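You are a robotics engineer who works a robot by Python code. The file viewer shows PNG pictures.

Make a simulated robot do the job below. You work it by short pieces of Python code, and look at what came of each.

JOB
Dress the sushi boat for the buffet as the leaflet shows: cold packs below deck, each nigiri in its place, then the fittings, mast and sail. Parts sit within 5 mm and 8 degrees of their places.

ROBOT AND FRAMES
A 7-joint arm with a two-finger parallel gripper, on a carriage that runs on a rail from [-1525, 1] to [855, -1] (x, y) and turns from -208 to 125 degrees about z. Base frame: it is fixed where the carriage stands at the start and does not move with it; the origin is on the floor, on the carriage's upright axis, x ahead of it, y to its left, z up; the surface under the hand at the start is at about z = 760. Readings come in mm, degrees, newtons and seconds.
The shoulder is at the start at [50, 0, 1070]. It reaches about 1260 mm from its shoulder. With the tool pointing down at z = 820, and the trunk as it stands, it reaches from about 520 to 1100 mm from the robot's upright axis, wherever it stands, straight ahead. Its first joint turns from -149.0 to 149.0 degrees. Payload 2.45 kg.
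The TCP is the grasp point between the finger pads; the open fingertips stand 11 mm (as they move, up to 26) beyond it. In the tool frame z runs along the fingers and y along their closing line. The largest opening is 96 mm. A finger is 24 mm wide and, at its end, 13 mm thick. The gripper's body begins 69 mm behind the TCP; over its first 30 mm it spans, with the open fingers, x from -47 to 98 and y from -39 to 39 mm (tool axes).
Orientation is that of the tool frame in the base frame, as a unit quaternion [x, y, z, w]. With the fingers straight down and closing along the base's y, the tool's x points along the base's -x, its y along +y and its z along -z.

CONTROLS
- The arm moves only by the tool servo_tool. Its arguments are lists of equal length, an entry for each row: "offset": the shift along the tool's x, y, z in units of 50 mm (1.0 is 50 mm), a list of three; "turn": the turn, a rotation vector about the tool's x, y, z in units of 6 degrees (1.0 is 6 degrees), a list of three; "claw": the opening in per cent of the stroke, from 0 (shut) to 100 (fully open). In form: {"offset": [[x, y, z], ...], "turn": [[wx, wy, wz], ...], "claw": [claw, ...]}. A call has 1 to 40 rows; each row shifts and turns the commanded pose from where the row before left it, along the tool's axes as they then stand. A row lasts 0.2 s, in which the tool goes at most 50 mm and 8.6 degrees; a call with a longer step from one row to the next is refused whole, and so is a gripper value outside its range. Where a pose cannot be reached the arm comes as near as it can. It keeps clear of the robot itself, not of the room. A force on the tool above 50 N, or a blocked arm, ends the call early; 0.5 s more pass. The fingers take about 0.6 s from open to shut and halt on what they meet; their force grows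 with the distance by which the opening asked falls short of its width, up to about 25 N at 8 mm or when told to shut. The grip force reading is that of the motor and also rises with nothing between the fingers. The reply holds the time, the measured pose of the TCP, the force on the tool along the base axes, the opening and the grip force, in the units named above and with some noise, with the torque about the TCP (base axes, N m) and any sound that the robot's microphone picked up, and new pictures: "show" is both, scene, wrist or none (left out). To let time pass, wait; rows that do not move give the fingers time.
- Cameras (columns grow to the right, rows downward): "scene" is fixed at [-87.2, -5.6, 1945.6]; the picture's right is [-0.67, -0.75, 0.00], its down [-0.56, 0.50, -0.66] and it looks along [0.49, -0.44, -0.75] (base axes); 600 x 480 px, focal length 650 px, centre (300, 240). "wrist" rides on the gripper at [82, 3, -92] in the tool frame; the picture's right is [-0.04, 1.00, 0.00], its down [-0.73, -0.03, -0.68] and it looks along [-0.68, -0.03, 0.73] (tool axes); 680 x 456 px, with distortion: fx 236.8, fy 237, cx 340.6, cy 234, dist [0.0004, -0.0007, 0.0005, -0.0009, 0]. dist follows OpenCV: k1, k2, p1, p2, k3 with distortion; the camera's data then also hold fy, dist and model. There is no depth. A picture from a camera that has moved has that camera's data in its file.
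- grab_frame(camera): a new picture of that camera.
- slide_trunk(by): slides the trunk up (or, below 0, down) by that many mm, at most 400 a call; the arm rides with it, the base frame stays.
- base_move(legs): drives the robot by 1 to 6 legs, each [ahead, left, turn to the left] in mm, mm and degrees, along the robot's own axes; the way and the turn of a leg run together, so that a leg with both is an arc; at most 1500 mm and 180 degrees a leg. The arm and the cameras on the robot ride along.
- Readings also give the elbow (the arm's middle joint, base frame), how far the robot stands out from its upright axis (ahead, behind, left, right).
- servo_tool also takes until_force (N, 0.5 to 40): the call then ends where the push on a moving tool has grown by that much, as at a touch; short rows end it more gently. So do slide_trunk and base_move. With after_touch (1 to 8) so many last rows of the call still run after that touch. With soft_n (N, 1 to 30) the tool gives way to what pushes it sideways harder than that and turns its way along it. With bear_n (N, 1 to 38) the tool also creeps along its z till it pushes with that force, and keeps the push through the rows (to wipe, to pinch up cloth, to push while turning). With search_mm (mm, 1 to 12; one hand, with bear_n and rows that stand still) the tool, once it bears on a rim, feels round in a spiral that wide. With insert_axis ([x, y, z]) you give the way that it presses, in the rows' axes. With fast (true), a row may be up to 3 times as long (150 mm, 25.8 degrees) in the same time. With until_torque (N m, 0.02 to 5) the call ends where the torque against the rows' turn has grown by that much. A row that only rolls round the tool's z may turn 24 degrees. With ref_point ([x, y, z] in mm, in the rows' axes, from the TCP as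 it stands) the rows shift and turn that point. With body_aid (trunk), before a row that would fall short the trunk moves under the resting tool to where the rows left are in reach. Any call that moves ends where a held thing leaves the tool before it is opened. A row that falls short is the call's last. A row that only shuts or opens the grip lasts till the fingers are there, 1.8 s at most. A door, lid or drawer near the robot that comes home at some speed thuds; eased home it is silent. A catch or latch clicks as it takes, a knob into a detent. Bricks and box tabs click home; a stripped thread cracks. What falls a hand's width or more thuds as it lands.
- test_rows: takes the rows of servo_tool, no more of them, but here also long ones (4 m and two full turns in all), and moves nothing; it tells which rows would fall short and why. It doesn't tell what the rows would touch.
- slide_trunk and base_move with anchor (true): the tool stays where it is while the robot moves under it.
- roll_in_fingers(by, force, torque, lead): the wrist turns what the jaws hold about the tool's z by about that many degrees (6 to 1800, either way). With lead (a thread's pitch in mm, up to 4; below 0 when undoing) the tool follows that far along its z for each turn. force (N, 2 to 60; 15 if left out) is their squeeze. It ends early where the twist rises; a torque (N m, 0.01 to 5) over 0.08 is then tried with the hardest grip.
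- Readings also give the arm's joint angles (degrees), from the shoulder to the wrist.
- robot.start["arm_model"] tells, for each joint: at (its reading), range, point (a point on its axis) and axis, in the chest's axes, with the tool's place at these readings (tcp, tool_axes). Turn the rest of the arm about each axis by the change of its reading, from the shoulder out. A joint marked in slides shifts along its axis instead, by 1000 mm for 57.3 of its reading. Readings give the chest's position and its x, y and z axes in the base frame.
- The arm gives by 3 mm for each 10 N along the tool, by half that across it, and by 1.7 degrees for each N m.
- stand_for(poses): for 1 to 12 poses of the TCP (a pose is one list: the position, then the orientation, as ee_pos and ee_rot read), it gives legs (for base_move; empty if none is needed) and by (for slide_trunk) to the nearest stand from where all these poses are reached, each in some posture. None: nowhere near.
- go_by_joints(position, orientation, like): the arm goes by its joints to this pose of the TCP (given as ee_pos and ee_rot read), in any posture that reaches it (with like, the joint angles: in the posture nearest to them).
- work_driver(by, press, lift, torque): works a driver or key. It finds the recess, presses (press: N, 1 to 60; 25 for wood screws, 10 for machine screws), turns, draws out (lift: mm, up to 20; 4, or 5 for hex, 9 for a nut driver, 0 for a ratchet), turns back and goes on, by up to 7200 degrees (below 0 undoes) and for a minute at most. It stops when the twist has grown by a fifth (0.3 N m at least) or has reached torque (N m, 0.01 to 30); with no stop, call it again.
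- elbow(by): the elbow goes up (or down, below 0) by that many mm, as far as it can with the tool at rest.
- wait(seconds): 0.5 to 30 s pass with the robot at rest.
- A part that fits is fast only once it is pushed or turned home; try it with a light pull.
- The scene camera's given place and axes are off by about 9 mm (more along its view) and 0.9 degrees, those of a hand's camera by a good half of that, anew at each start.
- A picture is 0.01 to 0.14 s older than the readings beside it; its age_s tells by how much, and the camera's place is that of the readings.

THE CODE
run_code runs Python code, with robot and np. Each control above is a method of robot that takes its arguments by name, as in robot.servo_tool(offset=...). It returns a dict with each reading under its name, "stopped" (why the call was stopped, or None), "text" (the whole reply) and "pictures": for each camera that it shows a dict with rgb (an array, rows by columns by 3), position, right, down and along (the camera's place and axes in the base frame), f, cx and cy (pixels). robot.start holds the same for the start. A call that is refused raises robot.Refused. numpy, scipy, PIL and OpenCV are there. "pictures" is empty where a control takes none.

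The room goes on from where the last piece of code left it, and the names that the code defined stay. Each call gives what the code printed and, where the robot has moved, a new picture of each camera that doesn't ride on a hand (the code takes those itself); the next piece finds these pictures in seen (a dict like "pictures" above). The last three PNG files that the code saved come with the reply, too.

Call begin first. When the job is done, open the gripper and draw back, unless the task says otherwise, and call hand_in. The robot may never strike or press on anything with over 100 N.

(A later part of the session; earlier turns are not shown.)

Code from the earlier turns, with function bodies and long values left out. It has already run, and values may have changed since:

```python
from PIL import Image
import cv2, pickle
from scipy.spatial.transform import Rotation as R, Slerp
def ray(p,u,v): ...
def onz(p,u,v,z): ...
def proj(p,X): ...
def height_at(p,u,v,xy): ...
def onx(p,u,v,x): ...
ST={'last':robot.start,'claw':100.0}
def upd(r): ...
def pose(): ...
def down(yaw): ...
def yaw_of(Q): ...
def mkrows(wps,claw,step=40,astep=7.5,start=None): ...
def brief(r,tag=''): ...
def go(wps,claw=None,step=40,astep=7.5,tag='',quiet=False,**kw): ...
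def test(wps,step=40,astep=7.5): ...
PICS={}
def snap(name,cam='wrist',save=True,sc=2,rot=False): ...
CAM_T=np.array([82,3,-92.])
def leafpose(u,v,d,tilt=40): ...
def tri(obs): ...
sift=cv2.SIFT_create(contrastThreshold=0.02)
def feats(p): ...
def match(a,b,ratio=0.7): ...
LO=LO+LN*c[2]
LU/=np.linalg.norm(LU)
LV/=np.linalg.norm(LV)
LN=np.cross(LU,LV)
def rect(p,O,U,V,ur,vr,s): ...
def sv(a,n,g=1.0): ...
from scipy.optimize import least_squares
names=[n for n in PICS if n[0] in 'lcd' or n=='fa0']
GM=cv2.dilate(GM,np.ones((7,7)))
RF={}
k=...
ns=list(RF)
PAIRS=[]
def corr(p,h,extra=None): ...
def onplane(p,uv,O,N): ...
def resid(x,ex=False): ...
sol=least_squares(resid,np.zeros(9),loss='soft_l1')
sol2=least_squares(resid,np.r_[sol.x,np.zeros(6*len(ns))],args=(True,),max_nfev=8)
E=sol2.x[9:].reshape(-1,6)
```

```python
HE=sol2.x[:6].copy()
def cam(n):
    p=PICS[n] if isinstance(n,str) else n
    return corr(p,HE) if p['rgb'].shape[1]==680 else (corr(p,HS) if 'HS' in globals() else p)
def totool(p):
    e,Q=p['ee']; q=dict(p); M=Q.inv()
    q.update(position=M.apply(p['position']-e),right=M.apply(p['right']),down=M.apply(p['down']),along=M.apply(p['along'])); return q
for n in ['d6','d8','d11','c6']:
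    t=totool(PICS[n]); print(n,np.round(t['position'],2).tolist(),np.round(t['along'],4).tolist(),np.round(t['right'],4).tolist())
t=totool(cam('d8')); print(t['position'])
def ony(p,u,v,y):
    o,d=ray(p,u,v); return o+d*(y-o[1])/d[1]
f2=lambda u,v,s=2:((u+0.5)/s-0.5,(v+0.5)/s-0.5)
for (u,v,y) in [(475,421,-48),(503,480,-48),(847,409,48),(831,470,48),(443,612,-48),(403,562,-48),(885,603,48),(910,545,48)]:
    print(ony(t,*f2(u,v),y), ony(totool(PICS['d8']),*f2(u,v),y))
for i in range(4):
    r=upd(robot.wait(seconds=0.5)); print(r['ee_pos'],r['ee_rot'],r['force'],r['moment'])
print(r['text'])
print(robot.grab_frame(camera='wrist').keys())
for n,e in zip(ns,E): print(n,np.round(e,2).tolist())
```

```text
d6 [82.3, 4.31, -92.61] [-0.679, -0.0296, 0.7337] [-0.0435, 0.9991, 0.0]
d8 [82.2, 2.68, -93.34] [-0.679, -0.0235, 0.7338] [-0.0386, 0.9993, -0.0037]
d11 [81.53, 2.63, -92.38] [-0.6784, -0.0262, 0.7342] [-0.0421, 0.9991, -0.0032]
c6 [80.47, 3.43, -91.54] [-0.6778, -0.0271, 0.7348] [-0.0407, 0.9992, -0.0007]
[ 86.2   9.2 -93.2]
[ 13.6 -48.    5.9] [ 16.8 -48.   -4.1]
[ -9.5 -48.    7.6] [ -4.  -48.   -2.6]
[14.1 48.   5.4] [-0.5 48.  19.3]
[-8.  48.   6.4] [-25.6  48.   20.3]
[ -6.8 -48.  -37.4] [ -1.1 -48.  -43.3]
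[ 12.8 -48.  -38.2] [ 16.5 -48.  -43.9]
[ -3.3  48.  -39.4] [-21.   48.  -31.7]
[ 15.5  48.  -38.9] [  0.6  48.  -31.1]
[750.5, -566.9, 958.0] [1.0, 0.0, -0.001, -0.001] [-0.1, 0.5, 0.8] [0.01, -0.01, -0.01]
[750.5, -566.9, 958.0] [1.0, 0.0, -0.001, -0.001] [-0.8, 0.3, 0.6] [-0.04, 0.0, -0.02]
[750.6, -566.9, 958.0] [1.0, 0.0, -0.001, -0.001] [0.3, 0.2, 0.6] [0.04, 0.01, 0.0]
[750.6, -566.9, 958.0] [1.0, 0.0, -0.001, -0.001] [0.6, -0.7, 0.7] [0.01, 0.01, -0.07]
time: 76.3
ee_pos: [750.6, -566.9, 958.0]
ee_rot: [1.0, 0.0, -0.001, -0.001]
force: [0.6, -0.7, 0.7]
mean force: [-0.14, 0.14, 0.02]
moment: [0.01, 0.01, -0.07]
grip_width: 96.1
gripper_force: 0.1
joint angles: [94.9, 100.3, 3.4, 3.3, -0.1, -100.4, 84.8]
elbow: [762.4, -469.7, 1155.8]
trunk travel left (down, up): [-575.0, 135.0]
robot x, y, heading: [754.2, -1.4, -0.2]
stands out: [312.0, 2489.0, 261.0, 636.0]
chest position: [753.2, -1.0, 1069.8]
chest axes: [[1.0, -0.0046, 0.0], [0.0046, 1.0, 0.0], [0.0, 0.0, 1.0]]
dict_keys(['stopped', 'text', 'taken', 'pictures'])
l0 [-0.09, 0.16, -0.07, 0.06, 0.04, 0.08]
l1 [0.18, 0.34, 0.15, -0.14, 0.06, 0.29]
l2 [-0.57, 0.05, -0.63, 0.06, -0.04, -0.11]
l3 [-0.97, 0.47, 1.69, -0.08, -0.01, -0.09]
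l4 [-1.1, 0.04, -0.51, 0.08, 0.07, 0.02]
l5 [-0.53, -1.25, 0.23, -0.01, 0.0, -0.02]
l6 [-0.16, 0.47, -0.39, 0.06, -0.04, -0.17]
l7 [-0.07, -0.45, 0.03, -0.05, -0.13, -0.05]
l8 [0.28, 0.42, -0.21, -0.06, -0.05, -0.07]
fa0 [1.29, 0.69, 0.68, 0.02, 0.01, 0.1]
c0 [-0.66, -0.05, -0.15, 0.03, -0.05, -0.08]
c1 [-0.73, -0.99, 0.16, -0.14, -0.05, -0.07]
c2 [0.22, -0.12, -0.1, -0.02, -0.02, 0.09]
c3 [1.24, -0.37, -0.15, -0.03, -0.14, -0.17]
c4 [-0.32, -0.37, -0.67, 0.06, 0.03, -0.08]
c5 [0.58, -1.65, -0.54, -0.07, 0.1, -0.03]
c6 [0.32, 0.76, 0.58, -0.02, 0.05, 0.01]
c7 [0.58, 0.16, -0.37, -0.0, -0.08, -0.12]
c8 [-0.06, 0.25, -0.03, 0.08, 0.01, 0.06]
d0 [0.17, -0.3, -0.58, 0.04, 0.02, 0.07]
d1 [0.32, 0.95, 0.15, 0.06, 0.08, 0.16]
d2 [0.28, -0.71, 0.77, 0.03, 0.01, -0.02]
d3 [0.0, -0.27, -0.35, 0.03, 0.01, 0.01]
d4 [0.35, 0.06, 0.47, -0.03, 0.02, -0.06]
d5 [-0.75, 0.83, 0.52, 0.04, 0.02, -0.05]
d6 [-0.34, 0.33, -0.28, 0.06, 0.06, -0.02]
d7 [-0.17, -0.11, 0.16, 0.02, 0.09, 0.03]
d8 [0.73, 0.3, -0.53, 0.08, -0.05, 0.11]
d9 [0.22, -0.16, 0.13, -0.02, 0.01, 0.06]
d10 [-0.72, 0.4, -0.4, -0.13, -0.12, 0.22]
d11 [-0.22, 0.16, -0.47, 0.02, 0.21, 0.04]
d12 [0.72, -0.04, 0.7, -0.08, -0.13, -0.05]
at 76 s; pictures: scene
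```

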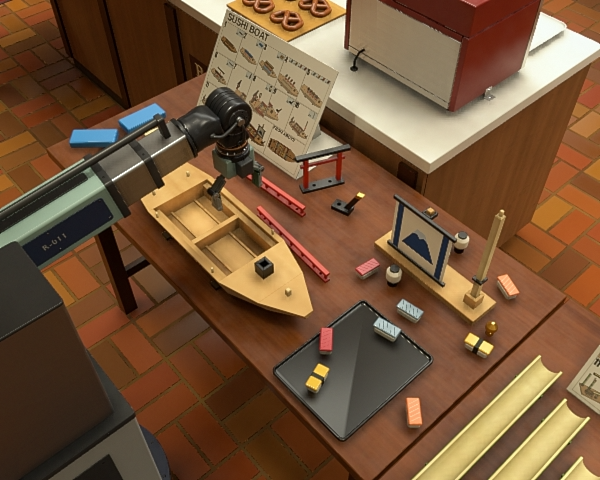

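```python
TT=[totool(PICS[n]) for n in PICS if 'ee' in PICS[n]]
CT=np.mean([t['position'] for t in TT],0); print(np.round(CT,2).tolist(),np.round(np.std([t['position'] for t in TT],0),2).tolist())
CR=R.from_matrix([np.c_[t['right'],t['down'],t['along']] for t in TT]); CRm=CR.mean(); print(np.round(np.degrees((CRm.inv()*CR).as_rotvec()).std(0),3).tolist()); CRm=CRm.as_matrix()
D=[]
for n in ns:
    p=PICS[n]; e,Q=p['ee']; pe=e+Q.apply(CT); Me=Q.as_matrix()@CRm
    D.append(np.r_[pe-p['position'],np.degrees(R.from_matrix(Me@np.c_[p['right'],p['down'],p['along']].T).as_rotvec())])
D=np.array(D)
print('std D',np.round(D.std(0),2).tolist()); print('slope',[round(float(np.polyfit(D[:,i],E[:,i],1)[0]),2) for i in range(6)],'corr',[round(float(np.corrcoef(D[:,i],E[:,i])[0,1]),2) for i in range(6)])
for i in range(4):
    p=robot.grab_frame(camera='wrist')['pictures']['wrist']; print(p['position'].tolist(),p['along'].tolist())
for i in range(4):
    r=upd(robot.servo_tool(offset=[[0,0,0]],turn=[[0,0,0]],claw=[100],show='wrist')); p=r['pictures']['wrist']; print(r['ee_pos'],r['ee_rot'],p['position'].tolist(),p['along'].tolist())
for i in range(6):
    r=upd(robot.servo_tool(offset=[[0,0,0.2],[0,0,-0.2]],turn=[[0,0,0]]*2,claw=[100]*2,show='wrist')); p=r['pictures']['wrist']; print(r['ee_pos'],r['ee_rot'],p['position'].tolist(),p['along'].tolist())
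    PICS['n%d'%i]=dict(p,ee=pose())
for i in range(1,6):
    a=cv2.cvtColor(PICS['n0']['rgb'],cv2.COLOR_RGB2GRAY)[:190].astype(np.float32); b=cv2.cvtColor(PICS['n%d'%i]['rgb'],cv2.COLOR_RGB2GRAY)[:190].astype(np.float32)
    print(cv2.phaseCorrelate(a,b,cv2.createHanningWindow(a.shape[::-1],cv2.CV_32F)))
```

```text
[81.69, 2.85, -92.31] [0.93, 0.74, 0.72]
[0.078, 0.095, 0.07]
std D [0.73, 0.92, 0.63, 0.08, 0.07, 0.09]
slope [0.52, 0.32, 0.3, 0.1, 0.64, -0.06] corr [0.66, 0.51, 0.37, 0.12, 0.61, -0.05]
[832.7, -571.3, 1049.9] [-0.6793, 0.0274, -0.7333]
[832.7, -571.3, 1049.9] [-0.6793, 0.0274, -0.7333]
[832.7, -571.3, 1049.9] [-0.6793, 0.0274, -0.7333]
[832.7, -571.3, 1049.9] [-0.6793, 0.0274, -0.7333]
[750.5, -566.9, 958.0] [1.0, 0.0, -0.001, -0.001] [832.7, -571.3, 1049.9] [-0.6793, 0.0275, -0.7333]
[750.6, -566.9, 958.0] [1.0, 0.0, -0.001, -0.001] [832.7, -571.3, 1049.9] [-0.6793, 0.0274, -0.7333]
[750.6, -566.9, 958.0] [1.0, 0.0, -0.001, -0.001] [832.7, -571.3, 1049.9] [-0.6793, 0.0274, -0.7333]
[750.5, -566.9, 958.0] [1.0, 0.0, -0.001, -0.001] [832.7, -571.3, 1049.9] [-0.6793, 0.0275, -0.7333]
[750.9, -567.3, 957.7] [1.0, 0.0, -0.001, -0.001] [832.6, -570.9, 1051.2] [-0.6789, 0.0272, -0.7337]
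[750.1, -568.7, 957.5] [1.0, 0.0, -0.001, -0.001] [831.6, -572.7, 1050.4] [-0.6798, 0.0271, -0.7329]
[750.1, -568.7, 957.9] [1.0, 0.0, -0.001, -0.001] [831.6, -572.7, 1050.8] [-0.6799, 0.0271, -0.7329]
[749.5, -569.4, 958.5] [1.0, 0.0, -0.001, -0.001] [831.6, -572.6, 1050.7] [-0.6795, 0.0288, -0.733]
[750.6, -570.0, 958.8] [1.0, 0.0, -0.001, -0.001] [831.6, -573.6, 1050.6] [-0.6792, 0.0276, -0.7334]
[751.4, -569.6, 958.2] [1.0, 0.0, -0.001, -0.001] [832.3, -572.6, 1051.6] [-0.6803, 0.0275, -0.7324]
((-1.2158930247637727, 0.36246549947600215), 0.9196869000240608)
((-1.442781360515994, 0.215770794692574), 0.9236693564388487)
((-1.5829443399643424, -1.4152946562725788), 0.843564130310659)
((-2.333288347561961, -0.3696597670838315), 0.9010427218896372)
((-1.818132386510399, 0.3235110773501475), 0.9238155633211136)
at 83 s; pictures: scene
```

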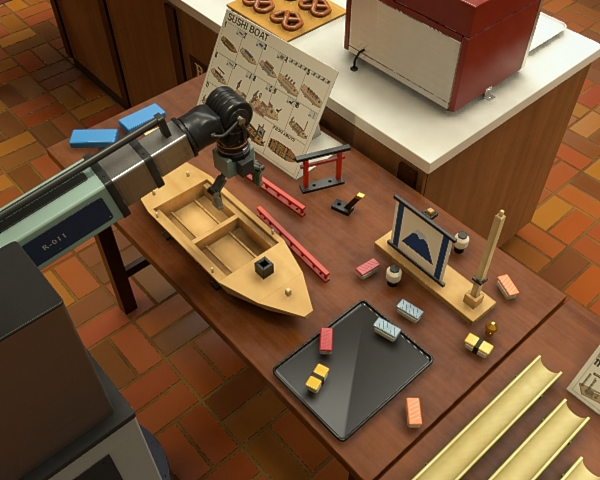

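```python
def avgcam(p):
    e,Q=p['ee']; pe=e+Q.apply(CT); Me=Q.as_matrix()@CRm
    M=R.from_matrix([Me,np.c_[p['right'],p['down'],p['along']]]).mean().as_matrix()
    q=dict(p); q.update(position=(pe+p['position'])/2,right=M[:,0],down=M[:,1],along=M[:,2]); return q
tc=corr(dict(position=CT,right=CRm[:,0],down=CRm[:,1],along=CRm[:,2]),HE)
CT2=tc['position']; CR2=np.c_[tc['right'],tc['down'],tc['along']]; print(CT2,CR2*100)
def cam(n):
    p=PICS[n] if isinstance(n,str) else n
    if p['rgb'].shape[1]!=680: return corr(p,HS) if 'HS' in globals() else p
    q=corr(avgcam(p),HE,p.get('ex'))
    M=np.c_[q['right'],q['down'],q['along']]@CR2.T
    q['tcp']=q['position']-M@CT2; q['Q']=R.from_matrix(M); return q
def tcam(n):
    q=dict(PICS[n]); q.update(position=CT2,right=CR2[:,0],down=CR2[:,1],along=CR2[:,2]); return q
x=sol2.x; N2=LN+x[6]*0.01*LU+x[7]*0.01*LV; N2/=np.linalg.norm(N2); O2=LO+LN*x[8]+200*LU+150*LV
U2=np.cross([0,0,1],N2); U2/=np.linalg.norm(U2); U2*=np.sign(U2@LU); V2=np.cross(N2,U2); O2=O2-200*U2-150*V2
ims=[rect(cam(n),O2,U2,V2,(285,425),(20,80),12).astype(np.float32) for n in ['fa0','fa1','fa2','fa3','fa4','fa5','l3']]
def hp(im):
    g=np.log(cv2.cvtColor(im,cv2.COLOR_RGB2GRAY)+10); return cv2.GaussianBlur(g,(0,0),3)-cv2.GaussianBlur(g,(0,0),40)
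acc=[ims[0]]
for im in ims[1:]:
    sh,_=cv2.phaseCorrelate(hp(ims[0]),hp(im)); Wm=np.array([[1,0,sh[0]],[0,1,sh[1]]],np.float32)
    cc,Wm=cv2.findTransformECC(hp(ims[0]),hp(im),Wm,cv2.MOTION_AFFINE,(3,100,1e-6)); print(round(cc,3),end=' ')
    acc.append(cv2.warpAffine(im,Wm,im.shape[1::-1],flags=cv2.INTER_CUBIC|cv2.WARP_INVERSE_MAP))
FA=np.mean(acc,0); FAs=FA+1.0*(FA-cv2.GaussianBlur(FA,(0,0),5))
sv(FAs,'fa',1.8)
```

```text
[ 85.6   9.4 -92.1] [[ -4.2 -73.4 -67.7]
 [ 99.9  -2.7  -3.3]
 [  0.6 -67.8  73.5]]
0.973 0.957 0.967 0.966 0.965 0.972
at 83 s; pictures: fa.png
```

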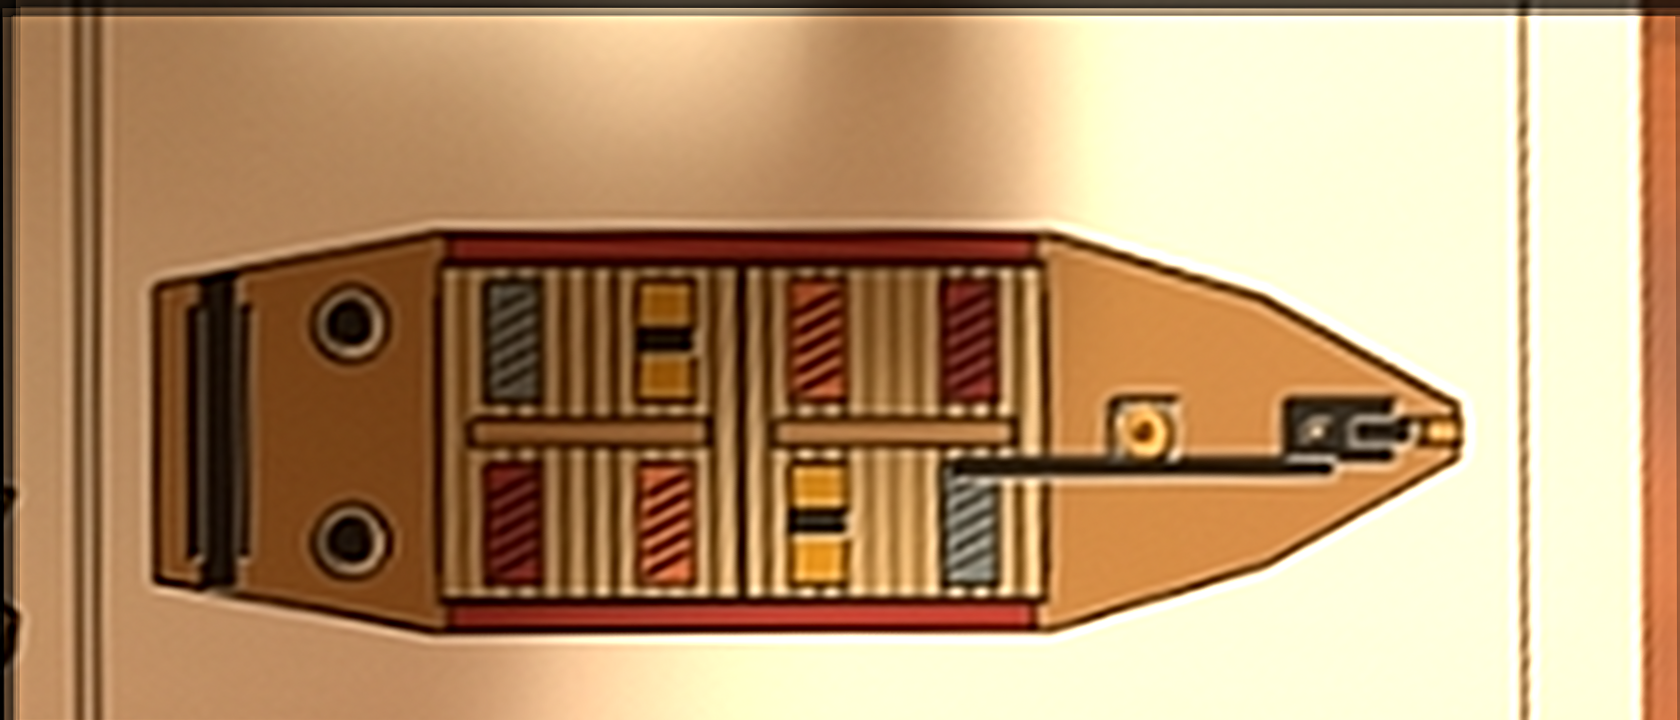

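```python
def T(*obs,s=2):
    X,e=tri([(cam(n),*f2(u,v,s)) for n,u,v in obs]); return np.round(X,1),np.round(e,2).tolist()
print('deck corner port aft',T(('d8',560,373),('d11',667,293),('a1',633,338)))
print('hold corner',T(('d8',581,372),('d11',665,265)))
print('stern port',T(('d8',628,527),('d11',965,231),('a1',666,443)))
print('lantern peg top',T(('d8',640,442),('d11',762,199)))
print('gate peg top',T(('d8',690,510),('d11',939,102)))
print('rail peg top',T(('d8',554,332),('d11',599,292)))
print('mat corner',T(('d6',597,211),('d11',1269,222),('a2',632,236)))
print('mat corner',T(('d6',282,203),('d11',1098,439),('a2',467,233)))
print('mat handle',T(('d6',404,181),('d11',1158,365)))
print('rib end',T(('d8',664,334),('a1',690,317)))
from PIL import ImageDraw
def ortho(n,z,xr,yr,s=4,grid=10,O=(0,0,0),ang=0,g=1.0,lab=50):
    U=np.array([np.cos(np.radians(ang)),np.sin(np.radians(ang)),0]); V=np.array([-U[1],U[0],0])
    im=rect(cam(n),np.array([O[0],O[1],z]),U,V,xr,yr,s)
    im=Image.fromarray(np.clip(im*float(g),0,255).astype(np.uint8)); d=ImageDraw.Draw(im)
    if grid:
        for x in np.arange(np.ceil(xr[0]/grid)*grid,xr[1],grid):
            for y in np.arange(np.ceil(yr[0]/grid)*grid,yr[1],grid):
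                u=(x-xr[0])*s; v=(yr[1]-y)*s
                big=(x%lab==0 and y%lab==0)
                if big: d.line([u-4,v,u+4,v],fill=(0,255,0)); d.line([u,v-4,u,v+4],fill=(0,255,0)); d.text((u+3,v+2),'%d,%d'%(x,y),fill=(0,255,255))
                else: d.rectangle([u,v,u+1,v+1],fill=(0,255,0))
    d.text((3,3),'%s z=%g'%(n,z),fill=(255,255,255))
    return np.array(im)
for n in ['d9','d12','d13']: sv(cv2.resize(PICS[n]['rgb'],None,fx=2,fy=2,interpolation=cv2.INTER_LANCZOS4),n)
```

```text
deck corner port aft (array([ 948.3, -626.6,  829.4]), [0.83, 1.32, 0.77])
hold corner (array([ 948.6, -615.8,  827.1]), [0.18, 0.23])
stern port (array([1079.7, -605. ,  827.8]), [0.88, 1.8, 0.98])
lantern peg top (array([ 989.6, -587.1,  839.2]), [0.2, 0.33])
gate peg top (array([1050.6, -559.5,  838.1]), [0.11, 0.25])
rail peg top (array([ 918.6, -621.6,  839.7]), [0.17, 0.2])
mat corner (array([1277.6, -626.3,  768.1]), [0.84, 1.35, 0.96])
mat corner (array([1267.5, -778.8,  769.1]), [1.28, 0.38, 0.66])
mat handle (array([1258.1, -708.1,  781.9]), [1.29, 0.87])
rib end (array([ 948.3, -571.3,  788.4]), [0.62, 0.37])
at 83 s; pictures: d9.png, d12.png, d13.png
```

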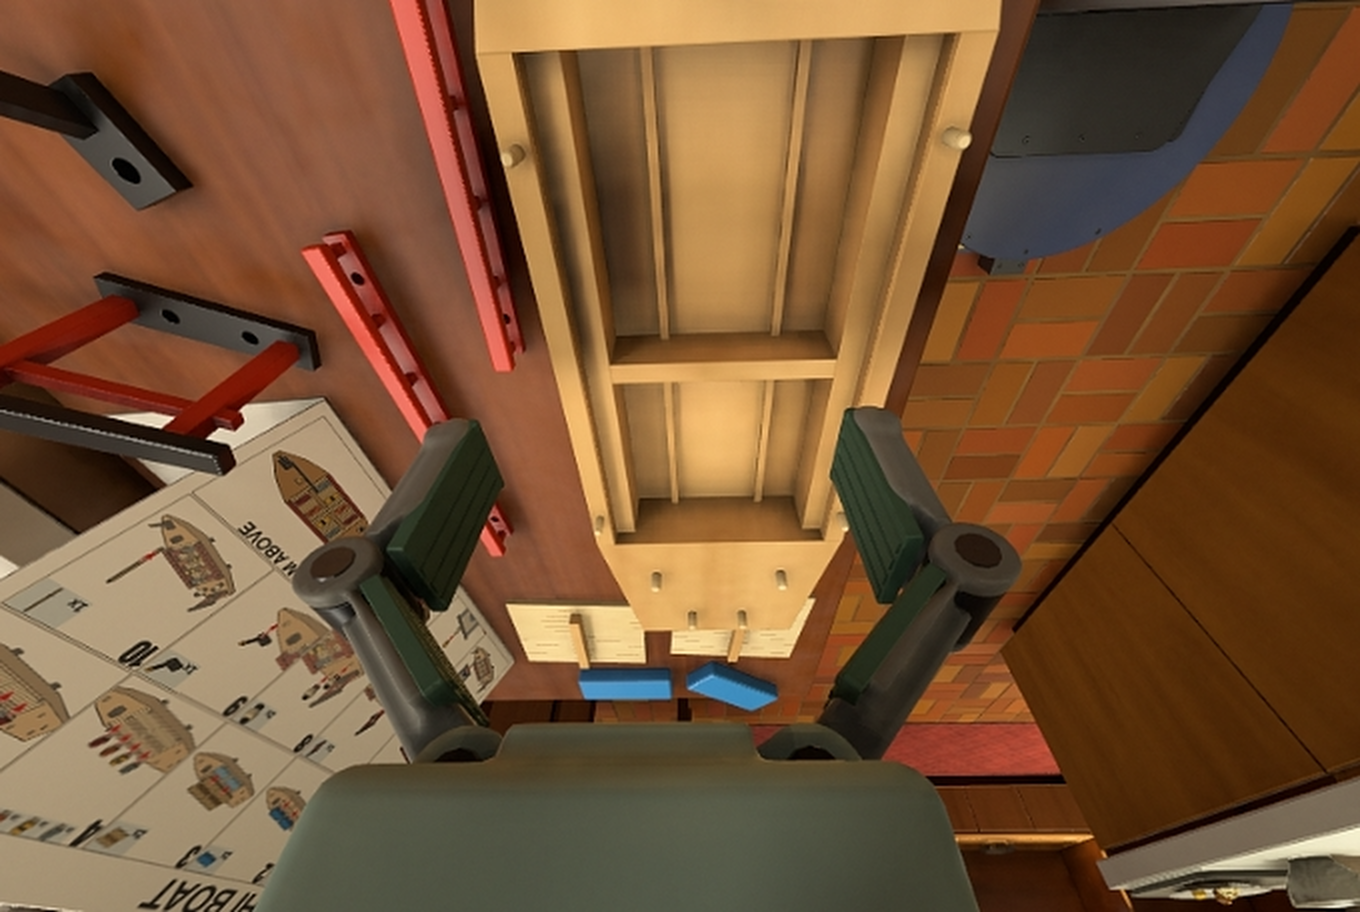

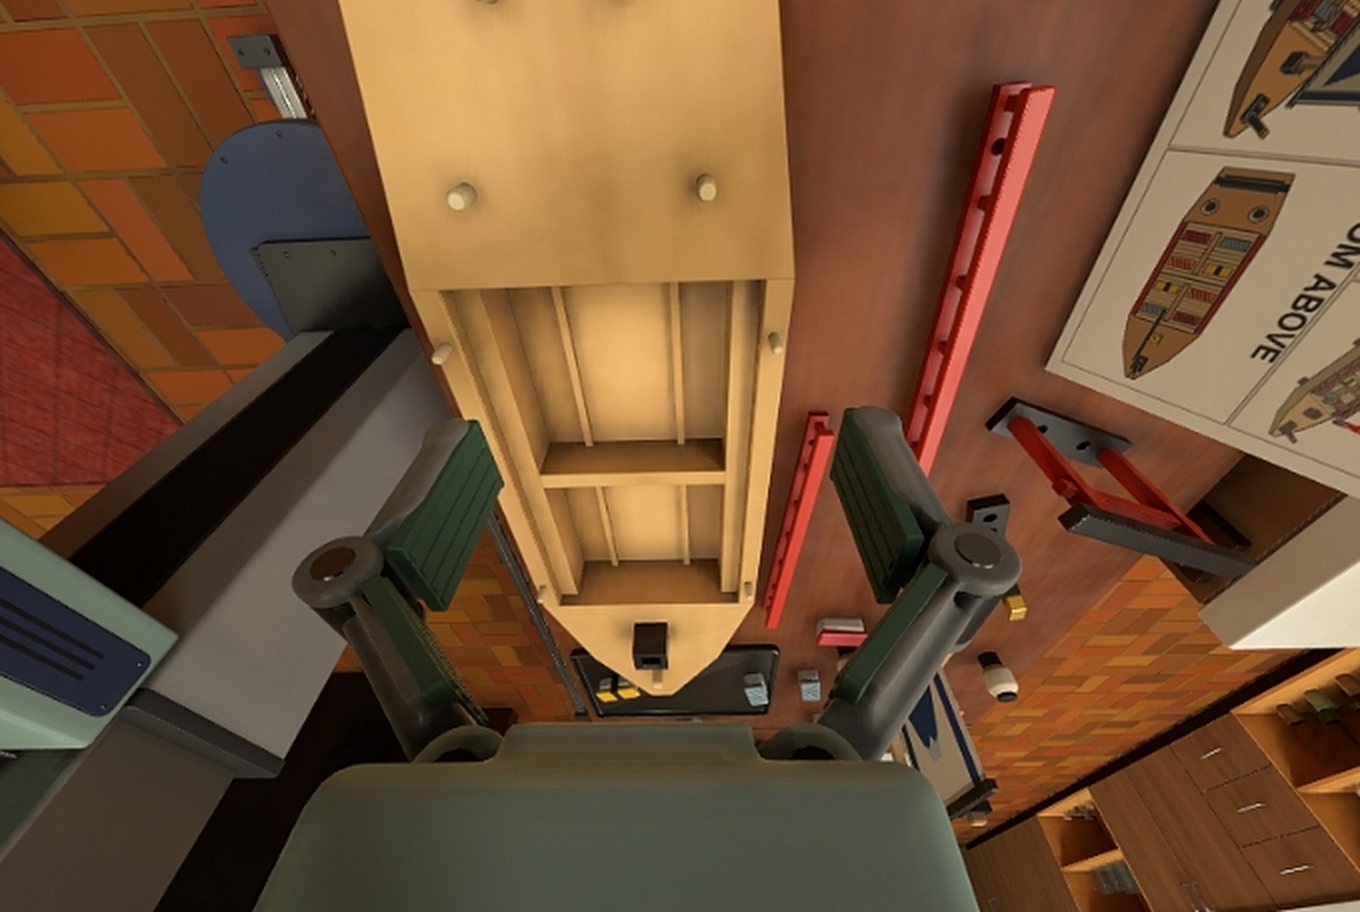

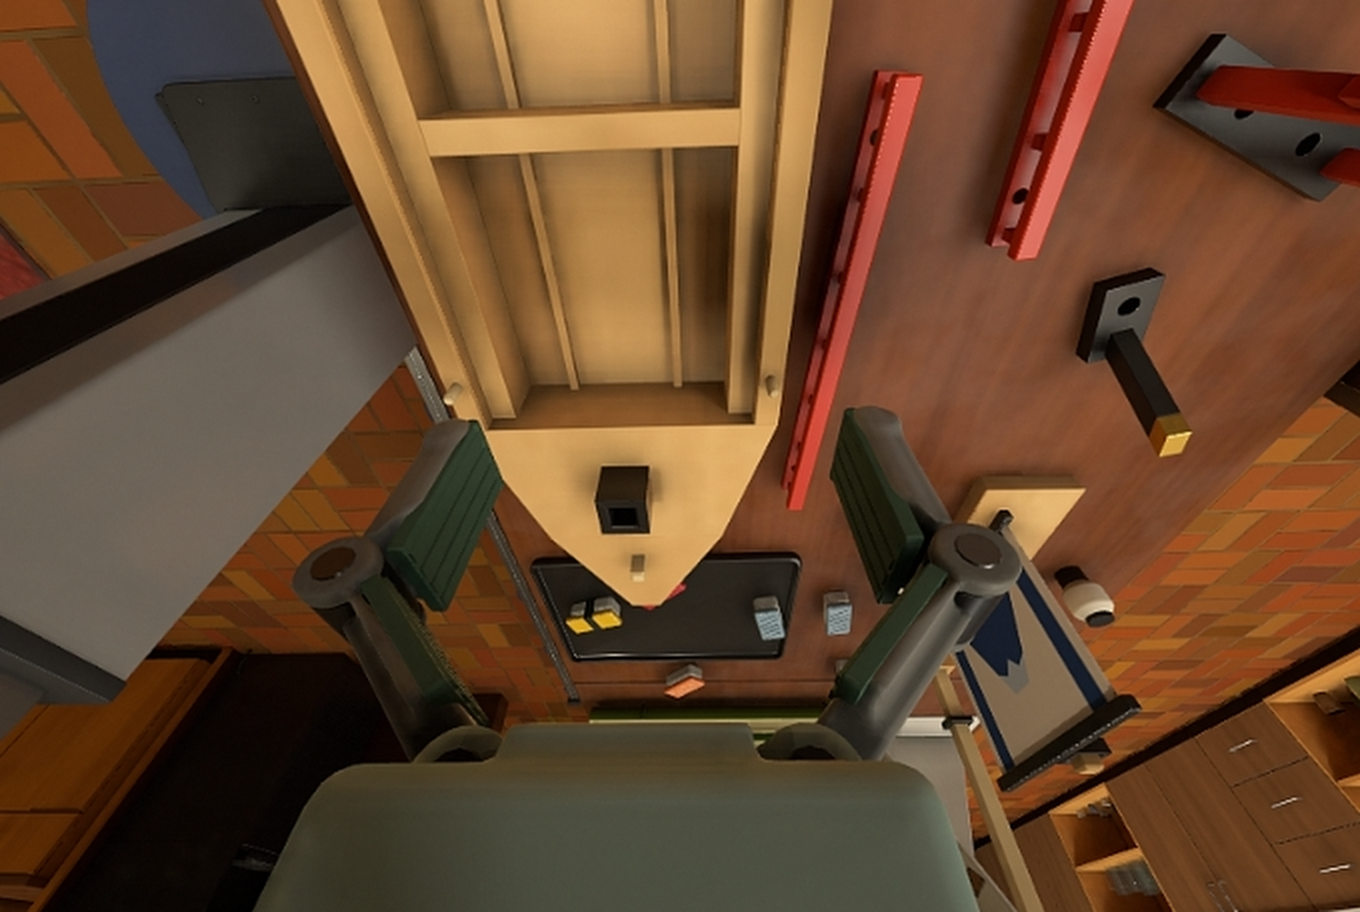

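```python
obs=[('d8',581,372,1,-1),('d8',873,364,1,1),('d9',511,53,-1,-1),('d9',963,31,-1,1),('d9',615,545,1,-1),('d9',825,541,1,1),('d12',440,290,1,1),('d12',766,279,1,-1),('d12',560,605,-1,1),('d12',741,603,-1,-1),('d13',486,429,-1,1),('d13',755,426,-1,-1),('d11',665,265,1,-1)]
def rz(a): return R.from_rotvec([0,0,np.radians(a)])
def f(x):
    return np.concatenate([proj(cam(n),x[:3]+rz(x[3]).apply([sx*x[4],sy*x[5],0]))-f2(u,v) for n,u,v,sx,sy in obs])
s=least_squares(f,[810,-540,827,0,138,77]); print(np.round(s.x,2).tolist(),np.round(s.fun,1))
BO=s.x[:3].copy(); BA=s.x[3]
def B2W(x,y,z=0): return BO+rz(BA).apply([x,y,z])
def W2B(X): return rz(-BA).apply(np.array(X)-BO)
for nm,o in dict(lanP=[('d8',640,442),('d11',762,199),('d12',707,188)],lanS=[('d8',815,439),('d12',459,199)],gateP=[('d8',690,510),('d11',939,102)],railAP=[('d8',554,332),('d11',599,292),('d12',777,347)],railAS=[('d8',913,322),('d12',437,359)],railFP=[('d9',510,160),('d13',772,390),('d11',121,307)],railFS=[('d9',962,142),('d13',449,400)],ledge=[('d8',612,360),('d11',664,222)],divider=[('d9',611,383),('d13',739,107)],divider2=[('d9',610,365),('d13',738,146)],rib=[('d9',663,338),('d13',678,149)],floor=[('d9',616,336),('d8',618,332)]).items():
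    X,e=T(*o); print(nm,W2B(X),e)
sv(np.hstack([ortho('d9',BO[2],(-170,30),(-110,110),O=BO,ang=BA),ortho('d8',BO[2],(0,280),(-110,110),O=BO,ang=BA)]),'o1')
sv(np.vstack([ortho('d7',760+8,(1120,1420),(-800,-400),s=3)]),'o2')
sv(np.vstack([ortho('d6',760+22,(1240,1420),(-800,-420),s=3.5)]),'o3')
```

```text
[809.0, -534.54, 830.73, -0.65, 139.5, 78.38] [ 0.7  0.9  1.   1.   0.  -0.9 -1.  -0.2 -0.5 -0.1 -0.6  0.2 -1.   0.1  0.7  0.5 -0.5  0.2 -1.4 -0.2  0.5 -0.6  0.2 -1.8 -1.3  0.2]
lanP [180.6 -50.    9.5] [0.28, 0.84, 0.81]
lanS [179.9  50.6  10.6] [0.28, 0.42]
gateP [241.9 -22.2   7.4] [0.11, 0.25]
railAP [110.3 -85.1  10.1] [0.41, 0.79, 0.72]
railAS [109.4  85.8  11.6] [0.23, 0.22]
railFP [-109.1  -84.2   12. ] [0.22, 1.04, 1.8]
railFS [-109.4   83.8   14.9] [0.72, 0.52]
ledge [140.4 -64.3 -15.5] [0.15, 0.21]
divider [  5.2 -63.1 -11.3] [0.63, 0.92]
divider2 [ -7.2 -62.5 -10.3] [0.02, 0.03]
rib [-10.9 -35.7 -33.7] [1.81, 2.38]
floor [ 4566.4 -1603.5 -9036.5] [0.88, 0.89]
at 83 s; pictures: o1.png, o2.png, o3.png
```

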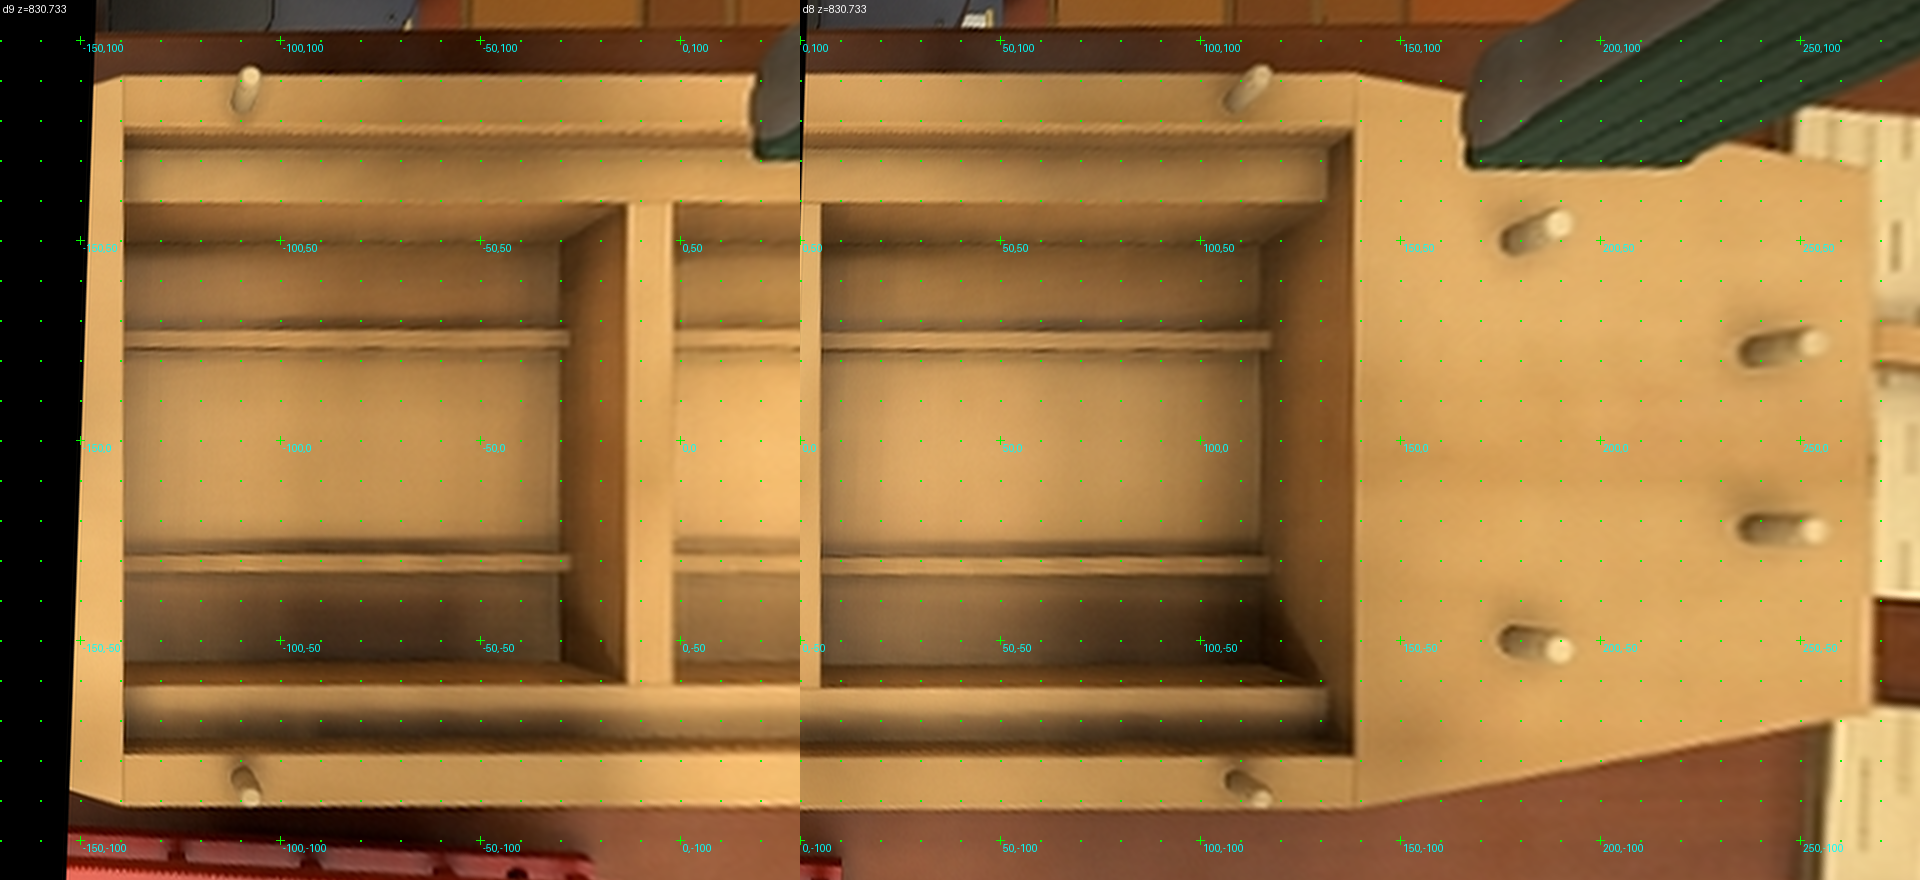

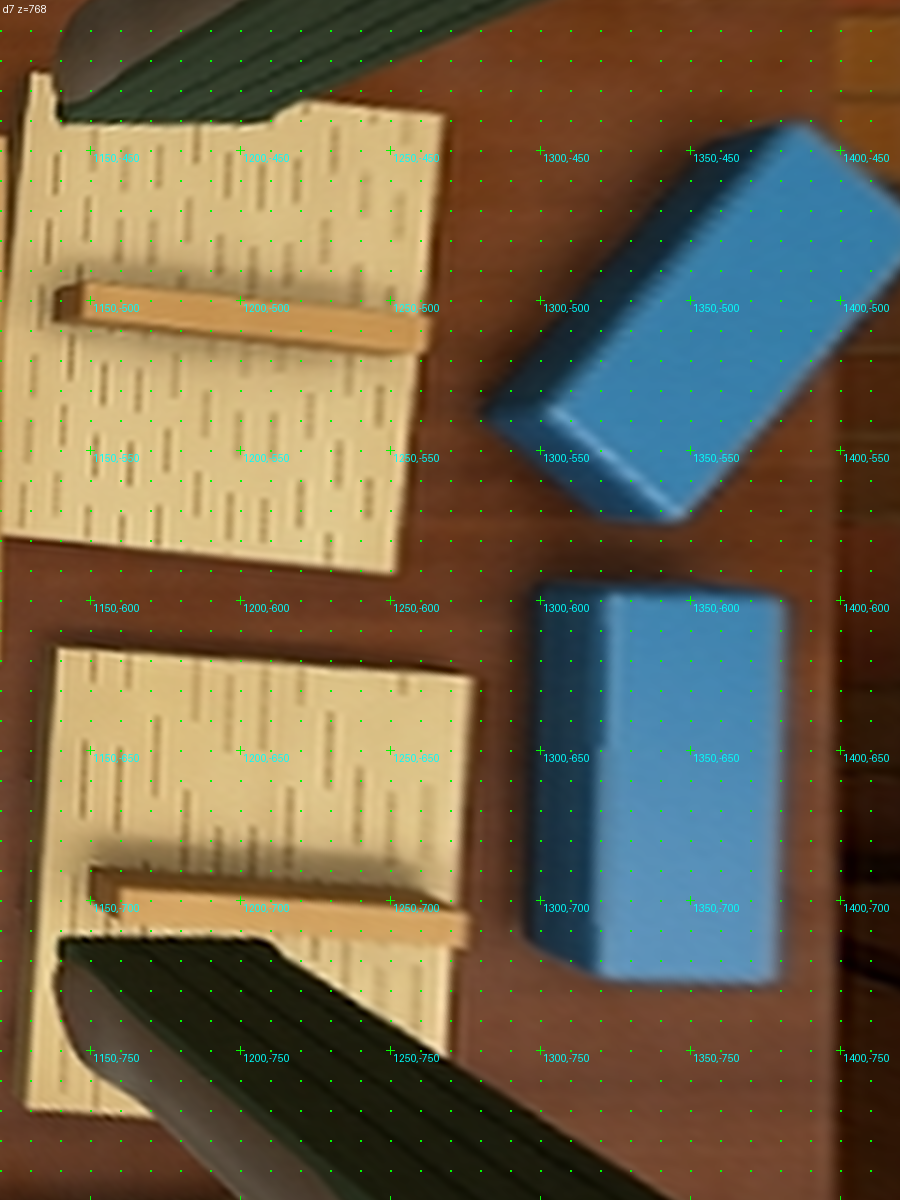

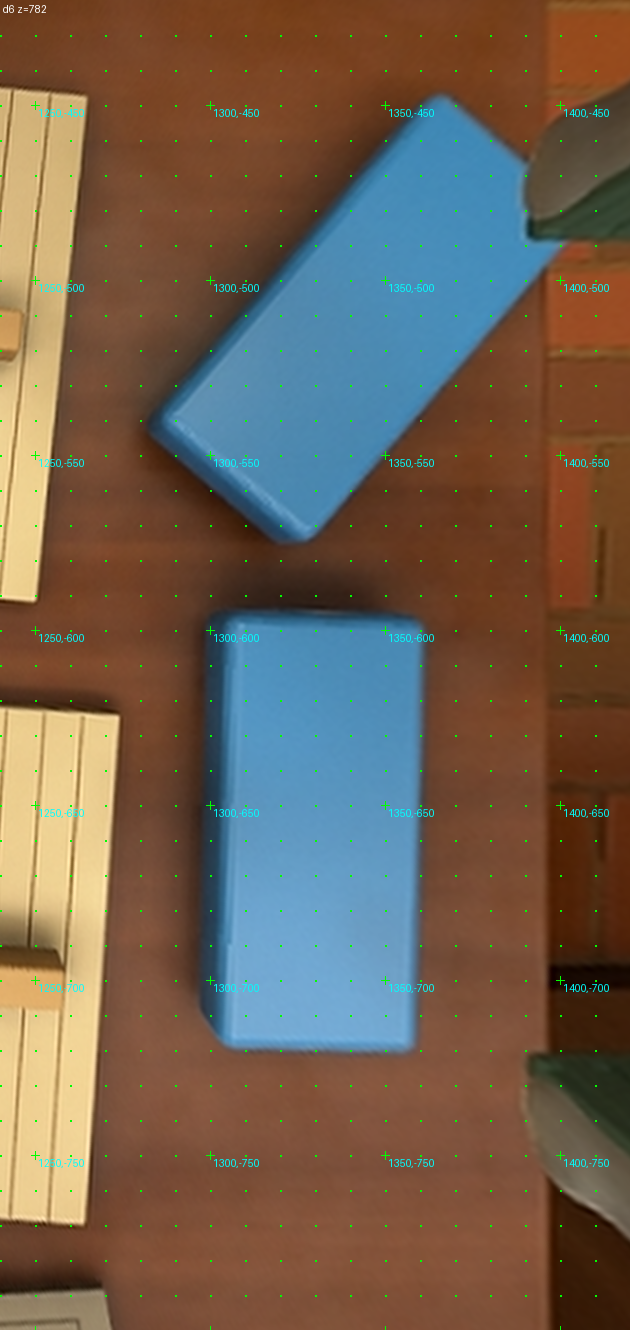

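```python
def grip(c,n=1,**kw):
    ST['claw']=float(c); r=upd(robot.servo_tool(offset=[[0,0,0]]*n,turn=[[0,0,0]]*n,claw=[float(c)]*n,**kw)); return r
go([([950,-560,960],down(90))],quiet=True)
go([([1150,-560,960],down(180))],quiet=True)
tiles=[]
for c in [100,75,58,40,25,12]:
    r=grip(c,2); w=r['grip_width']; print(c,w,r['gripper_force'])
    snap('g%d'%c,save=False); t=tcam('g%d'%c)
    im=Image.fromarray(np.clip(rect(t,[0,-w/2,0],[1,0,0],[0,0,-1],(-25,25),(-35,45),6)*1.8,0,255).astype(np.uint8)); d=ImageDraw.Draw(im)
    for z in range(-40,35,5):
        d.line([0,(45+z)*6,15 if z%10 else 300,(45+z)*6],fill=(255,255,0) if z else (255,0,0)); d.text((16,(45+z)*6),str(z))
    d.line([150,0,150,480],fill=(255,0,0)); d.text((200,5),'w=%g'%w)
    tiles.append(np.array(im))
sv(np.hstack(tiles),'f1')
grip(100)
sv(np.vstack([np.hstack([PICS['g%d'%c]['rgb'] for c in cc]) for cc in ([75,58],[25,12])]),'f2')
```

```text
100 96.1 0.1
75 71.9 0.1
58 56.2 0.1
40 37.8 0.1
25 23.7 0.1
12 10.9 0.0
at 95 s; pictures: scene, f1.png, f2.png
```

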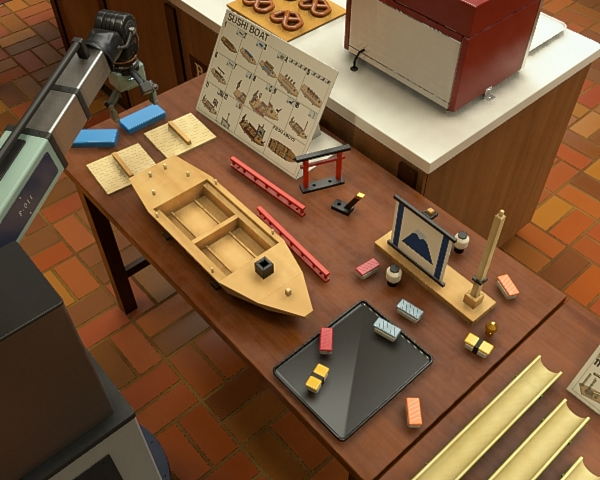

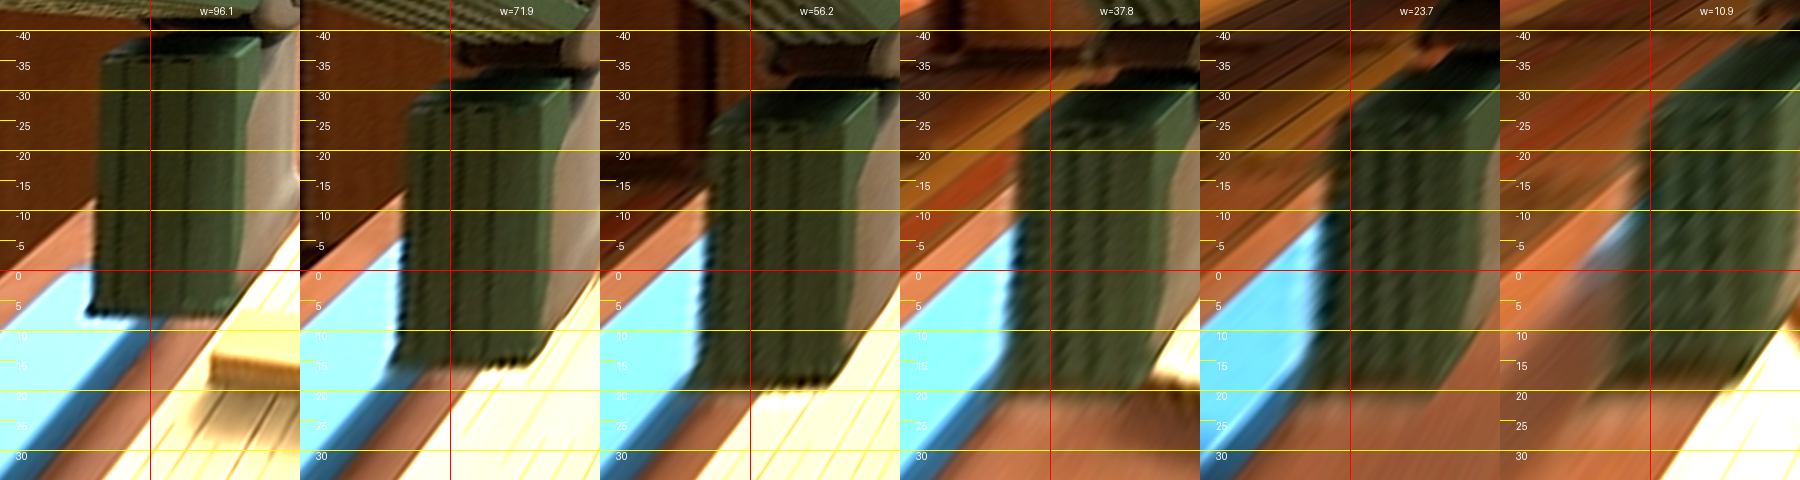

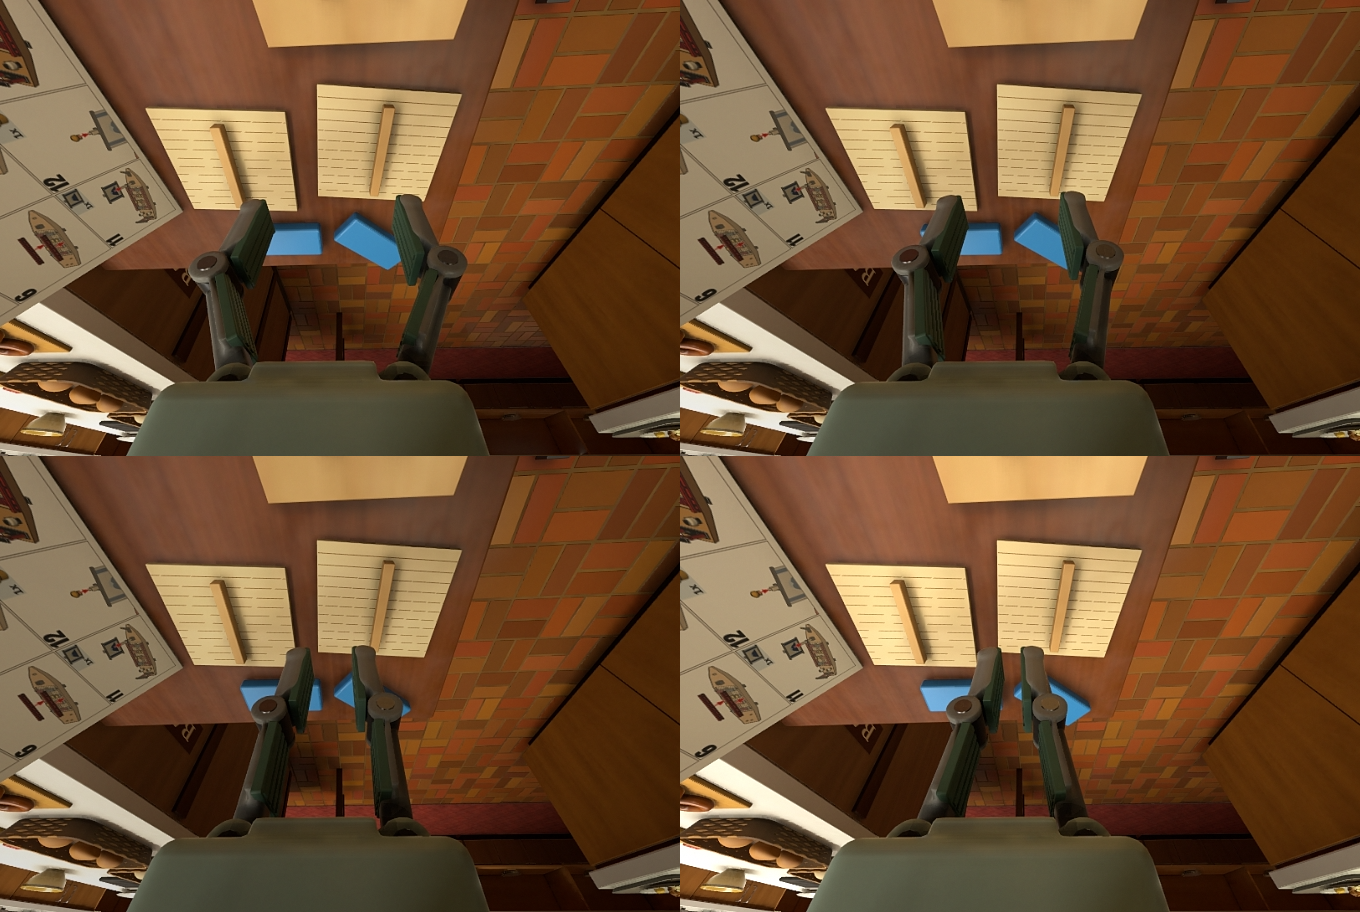

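```python
def tip(w): return float(np.interp(w,[0,24,38,56,72,96],[26,26,25,22.5,19,11]))
go([([1080,-690,900],down(180)),([1080,-690,805],down(180))],claw=25)
r=go([([1080,-690,775],down(180))],step=1.5,until_force=2.5); print(r['text'])
r=upd(robot.wait(seconds=0.5)); print(r['mean force'],r['ee_pos'])
go([([1080,-690,900],down(180))],claw=25)
go([([1335,-660,880],down(90))],claw=85); snap('p2',save=False)
sv(ortho('p2',785,(1260,1400),(-750,-570),s=5),'o1')
go([([1340,-510,880],down(50))]); snap('p1',save=False)
sv(ortho('p1',785,(1260,1420),(-600,-420),s=5),'o2')
```

```text
t 97.2 pos [1081.8 -691.7  803.6] yaw 179.9 z [  -0.2    0.  -100. ] F [-0.2, -0.6, -0.6] w 23.7 gf 0.0 J [67.8, 86.2, 8.2, 8.2, -0.1, -86.2, -67.9] stop None []
 t 100.9 pos [1078.3 -689.4  787.7] yaw 179.9 z [  -0.2    0.  -100. ] F [-0.3, -0.2, 0.3] w 23.7 gf 0.0 J [67.8, 84.8, 8.2, 8.1, -0.1, -84.9, -68.0] stop stopped in row 16: the force on the tool changed by as much as was asked; the commanded pose now lies on the row's line, as far along as the tool got []
time: 100.9
ee_pos: [1078.3, -689.4, 787.7]
ee_rot: [0.001, 1.0, 0.0, -0.001]
force: [-0.3, -0.2, 0.3]
moment: [0.01, -0.01, 0.0]
grip_width: 23.7
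gripper_force: 0.0
joint angles: [67.8, 84.8, 8.2, 8.1, -0.1, -84.9, -68.0]
elbow: [1042.7, -598.6, 1010.2]
joints allow a turn about the tool's z of: [240.0, -100.0]
trunk travel left (down, up): [-575.0, 135.0]
robot x, y, heading: [754.2, -1.4, -0.2]
stands out: [378.0, 2489.0, 261.0, 735.0]
chest position: [753.2, -1.0, 1069.8]
chest axes: [[1.0, -0.0046, 0.0], [0.0046, 1.0, 0.0], [0.0, 0.0, 1.0]]
stopped in row 16: the force on the tool changed by as much as was asked; the commanded pose now lies on the row's line, as far along as the tool got
[0.06, 0.0, 0.41] [1078.2, -688.9, 785.9]
 t 102.6 pos [1079.1 -690.7  901.3] yaw -179.7 z [   0.4   -0.6 -100. ] F [0.1, -0.9, -0.3] w 23.7 gf 0.1 J [67.9, 93.6, 8.1, 8.0, 0.1, -93.1, -68.5] stop None []
 t 105.7 pos [1335.6 -660.9  876.5] yaw 89.8 z [   0.     0.3 -100. ] F [0.0, -0.3, -0.5] w 81.4 gf 0.0 J [50.9, 91.7, 11.2, 11.1, 0.1, -91.9, 39.0] stop None []
 t 107.6 pos [1339.  -510.4  883.9] yaw 50.2 z [   0.1   -0.2 -100. ] F [0.1, 1.3, 0.0] w 81.4 gf 0.2 J [43.2, 92.3, 8.0, 8.0, -0.2, -92.2, 86.3] stop None []
at 108 s; pictures: scene, o1.png, o2.png
```

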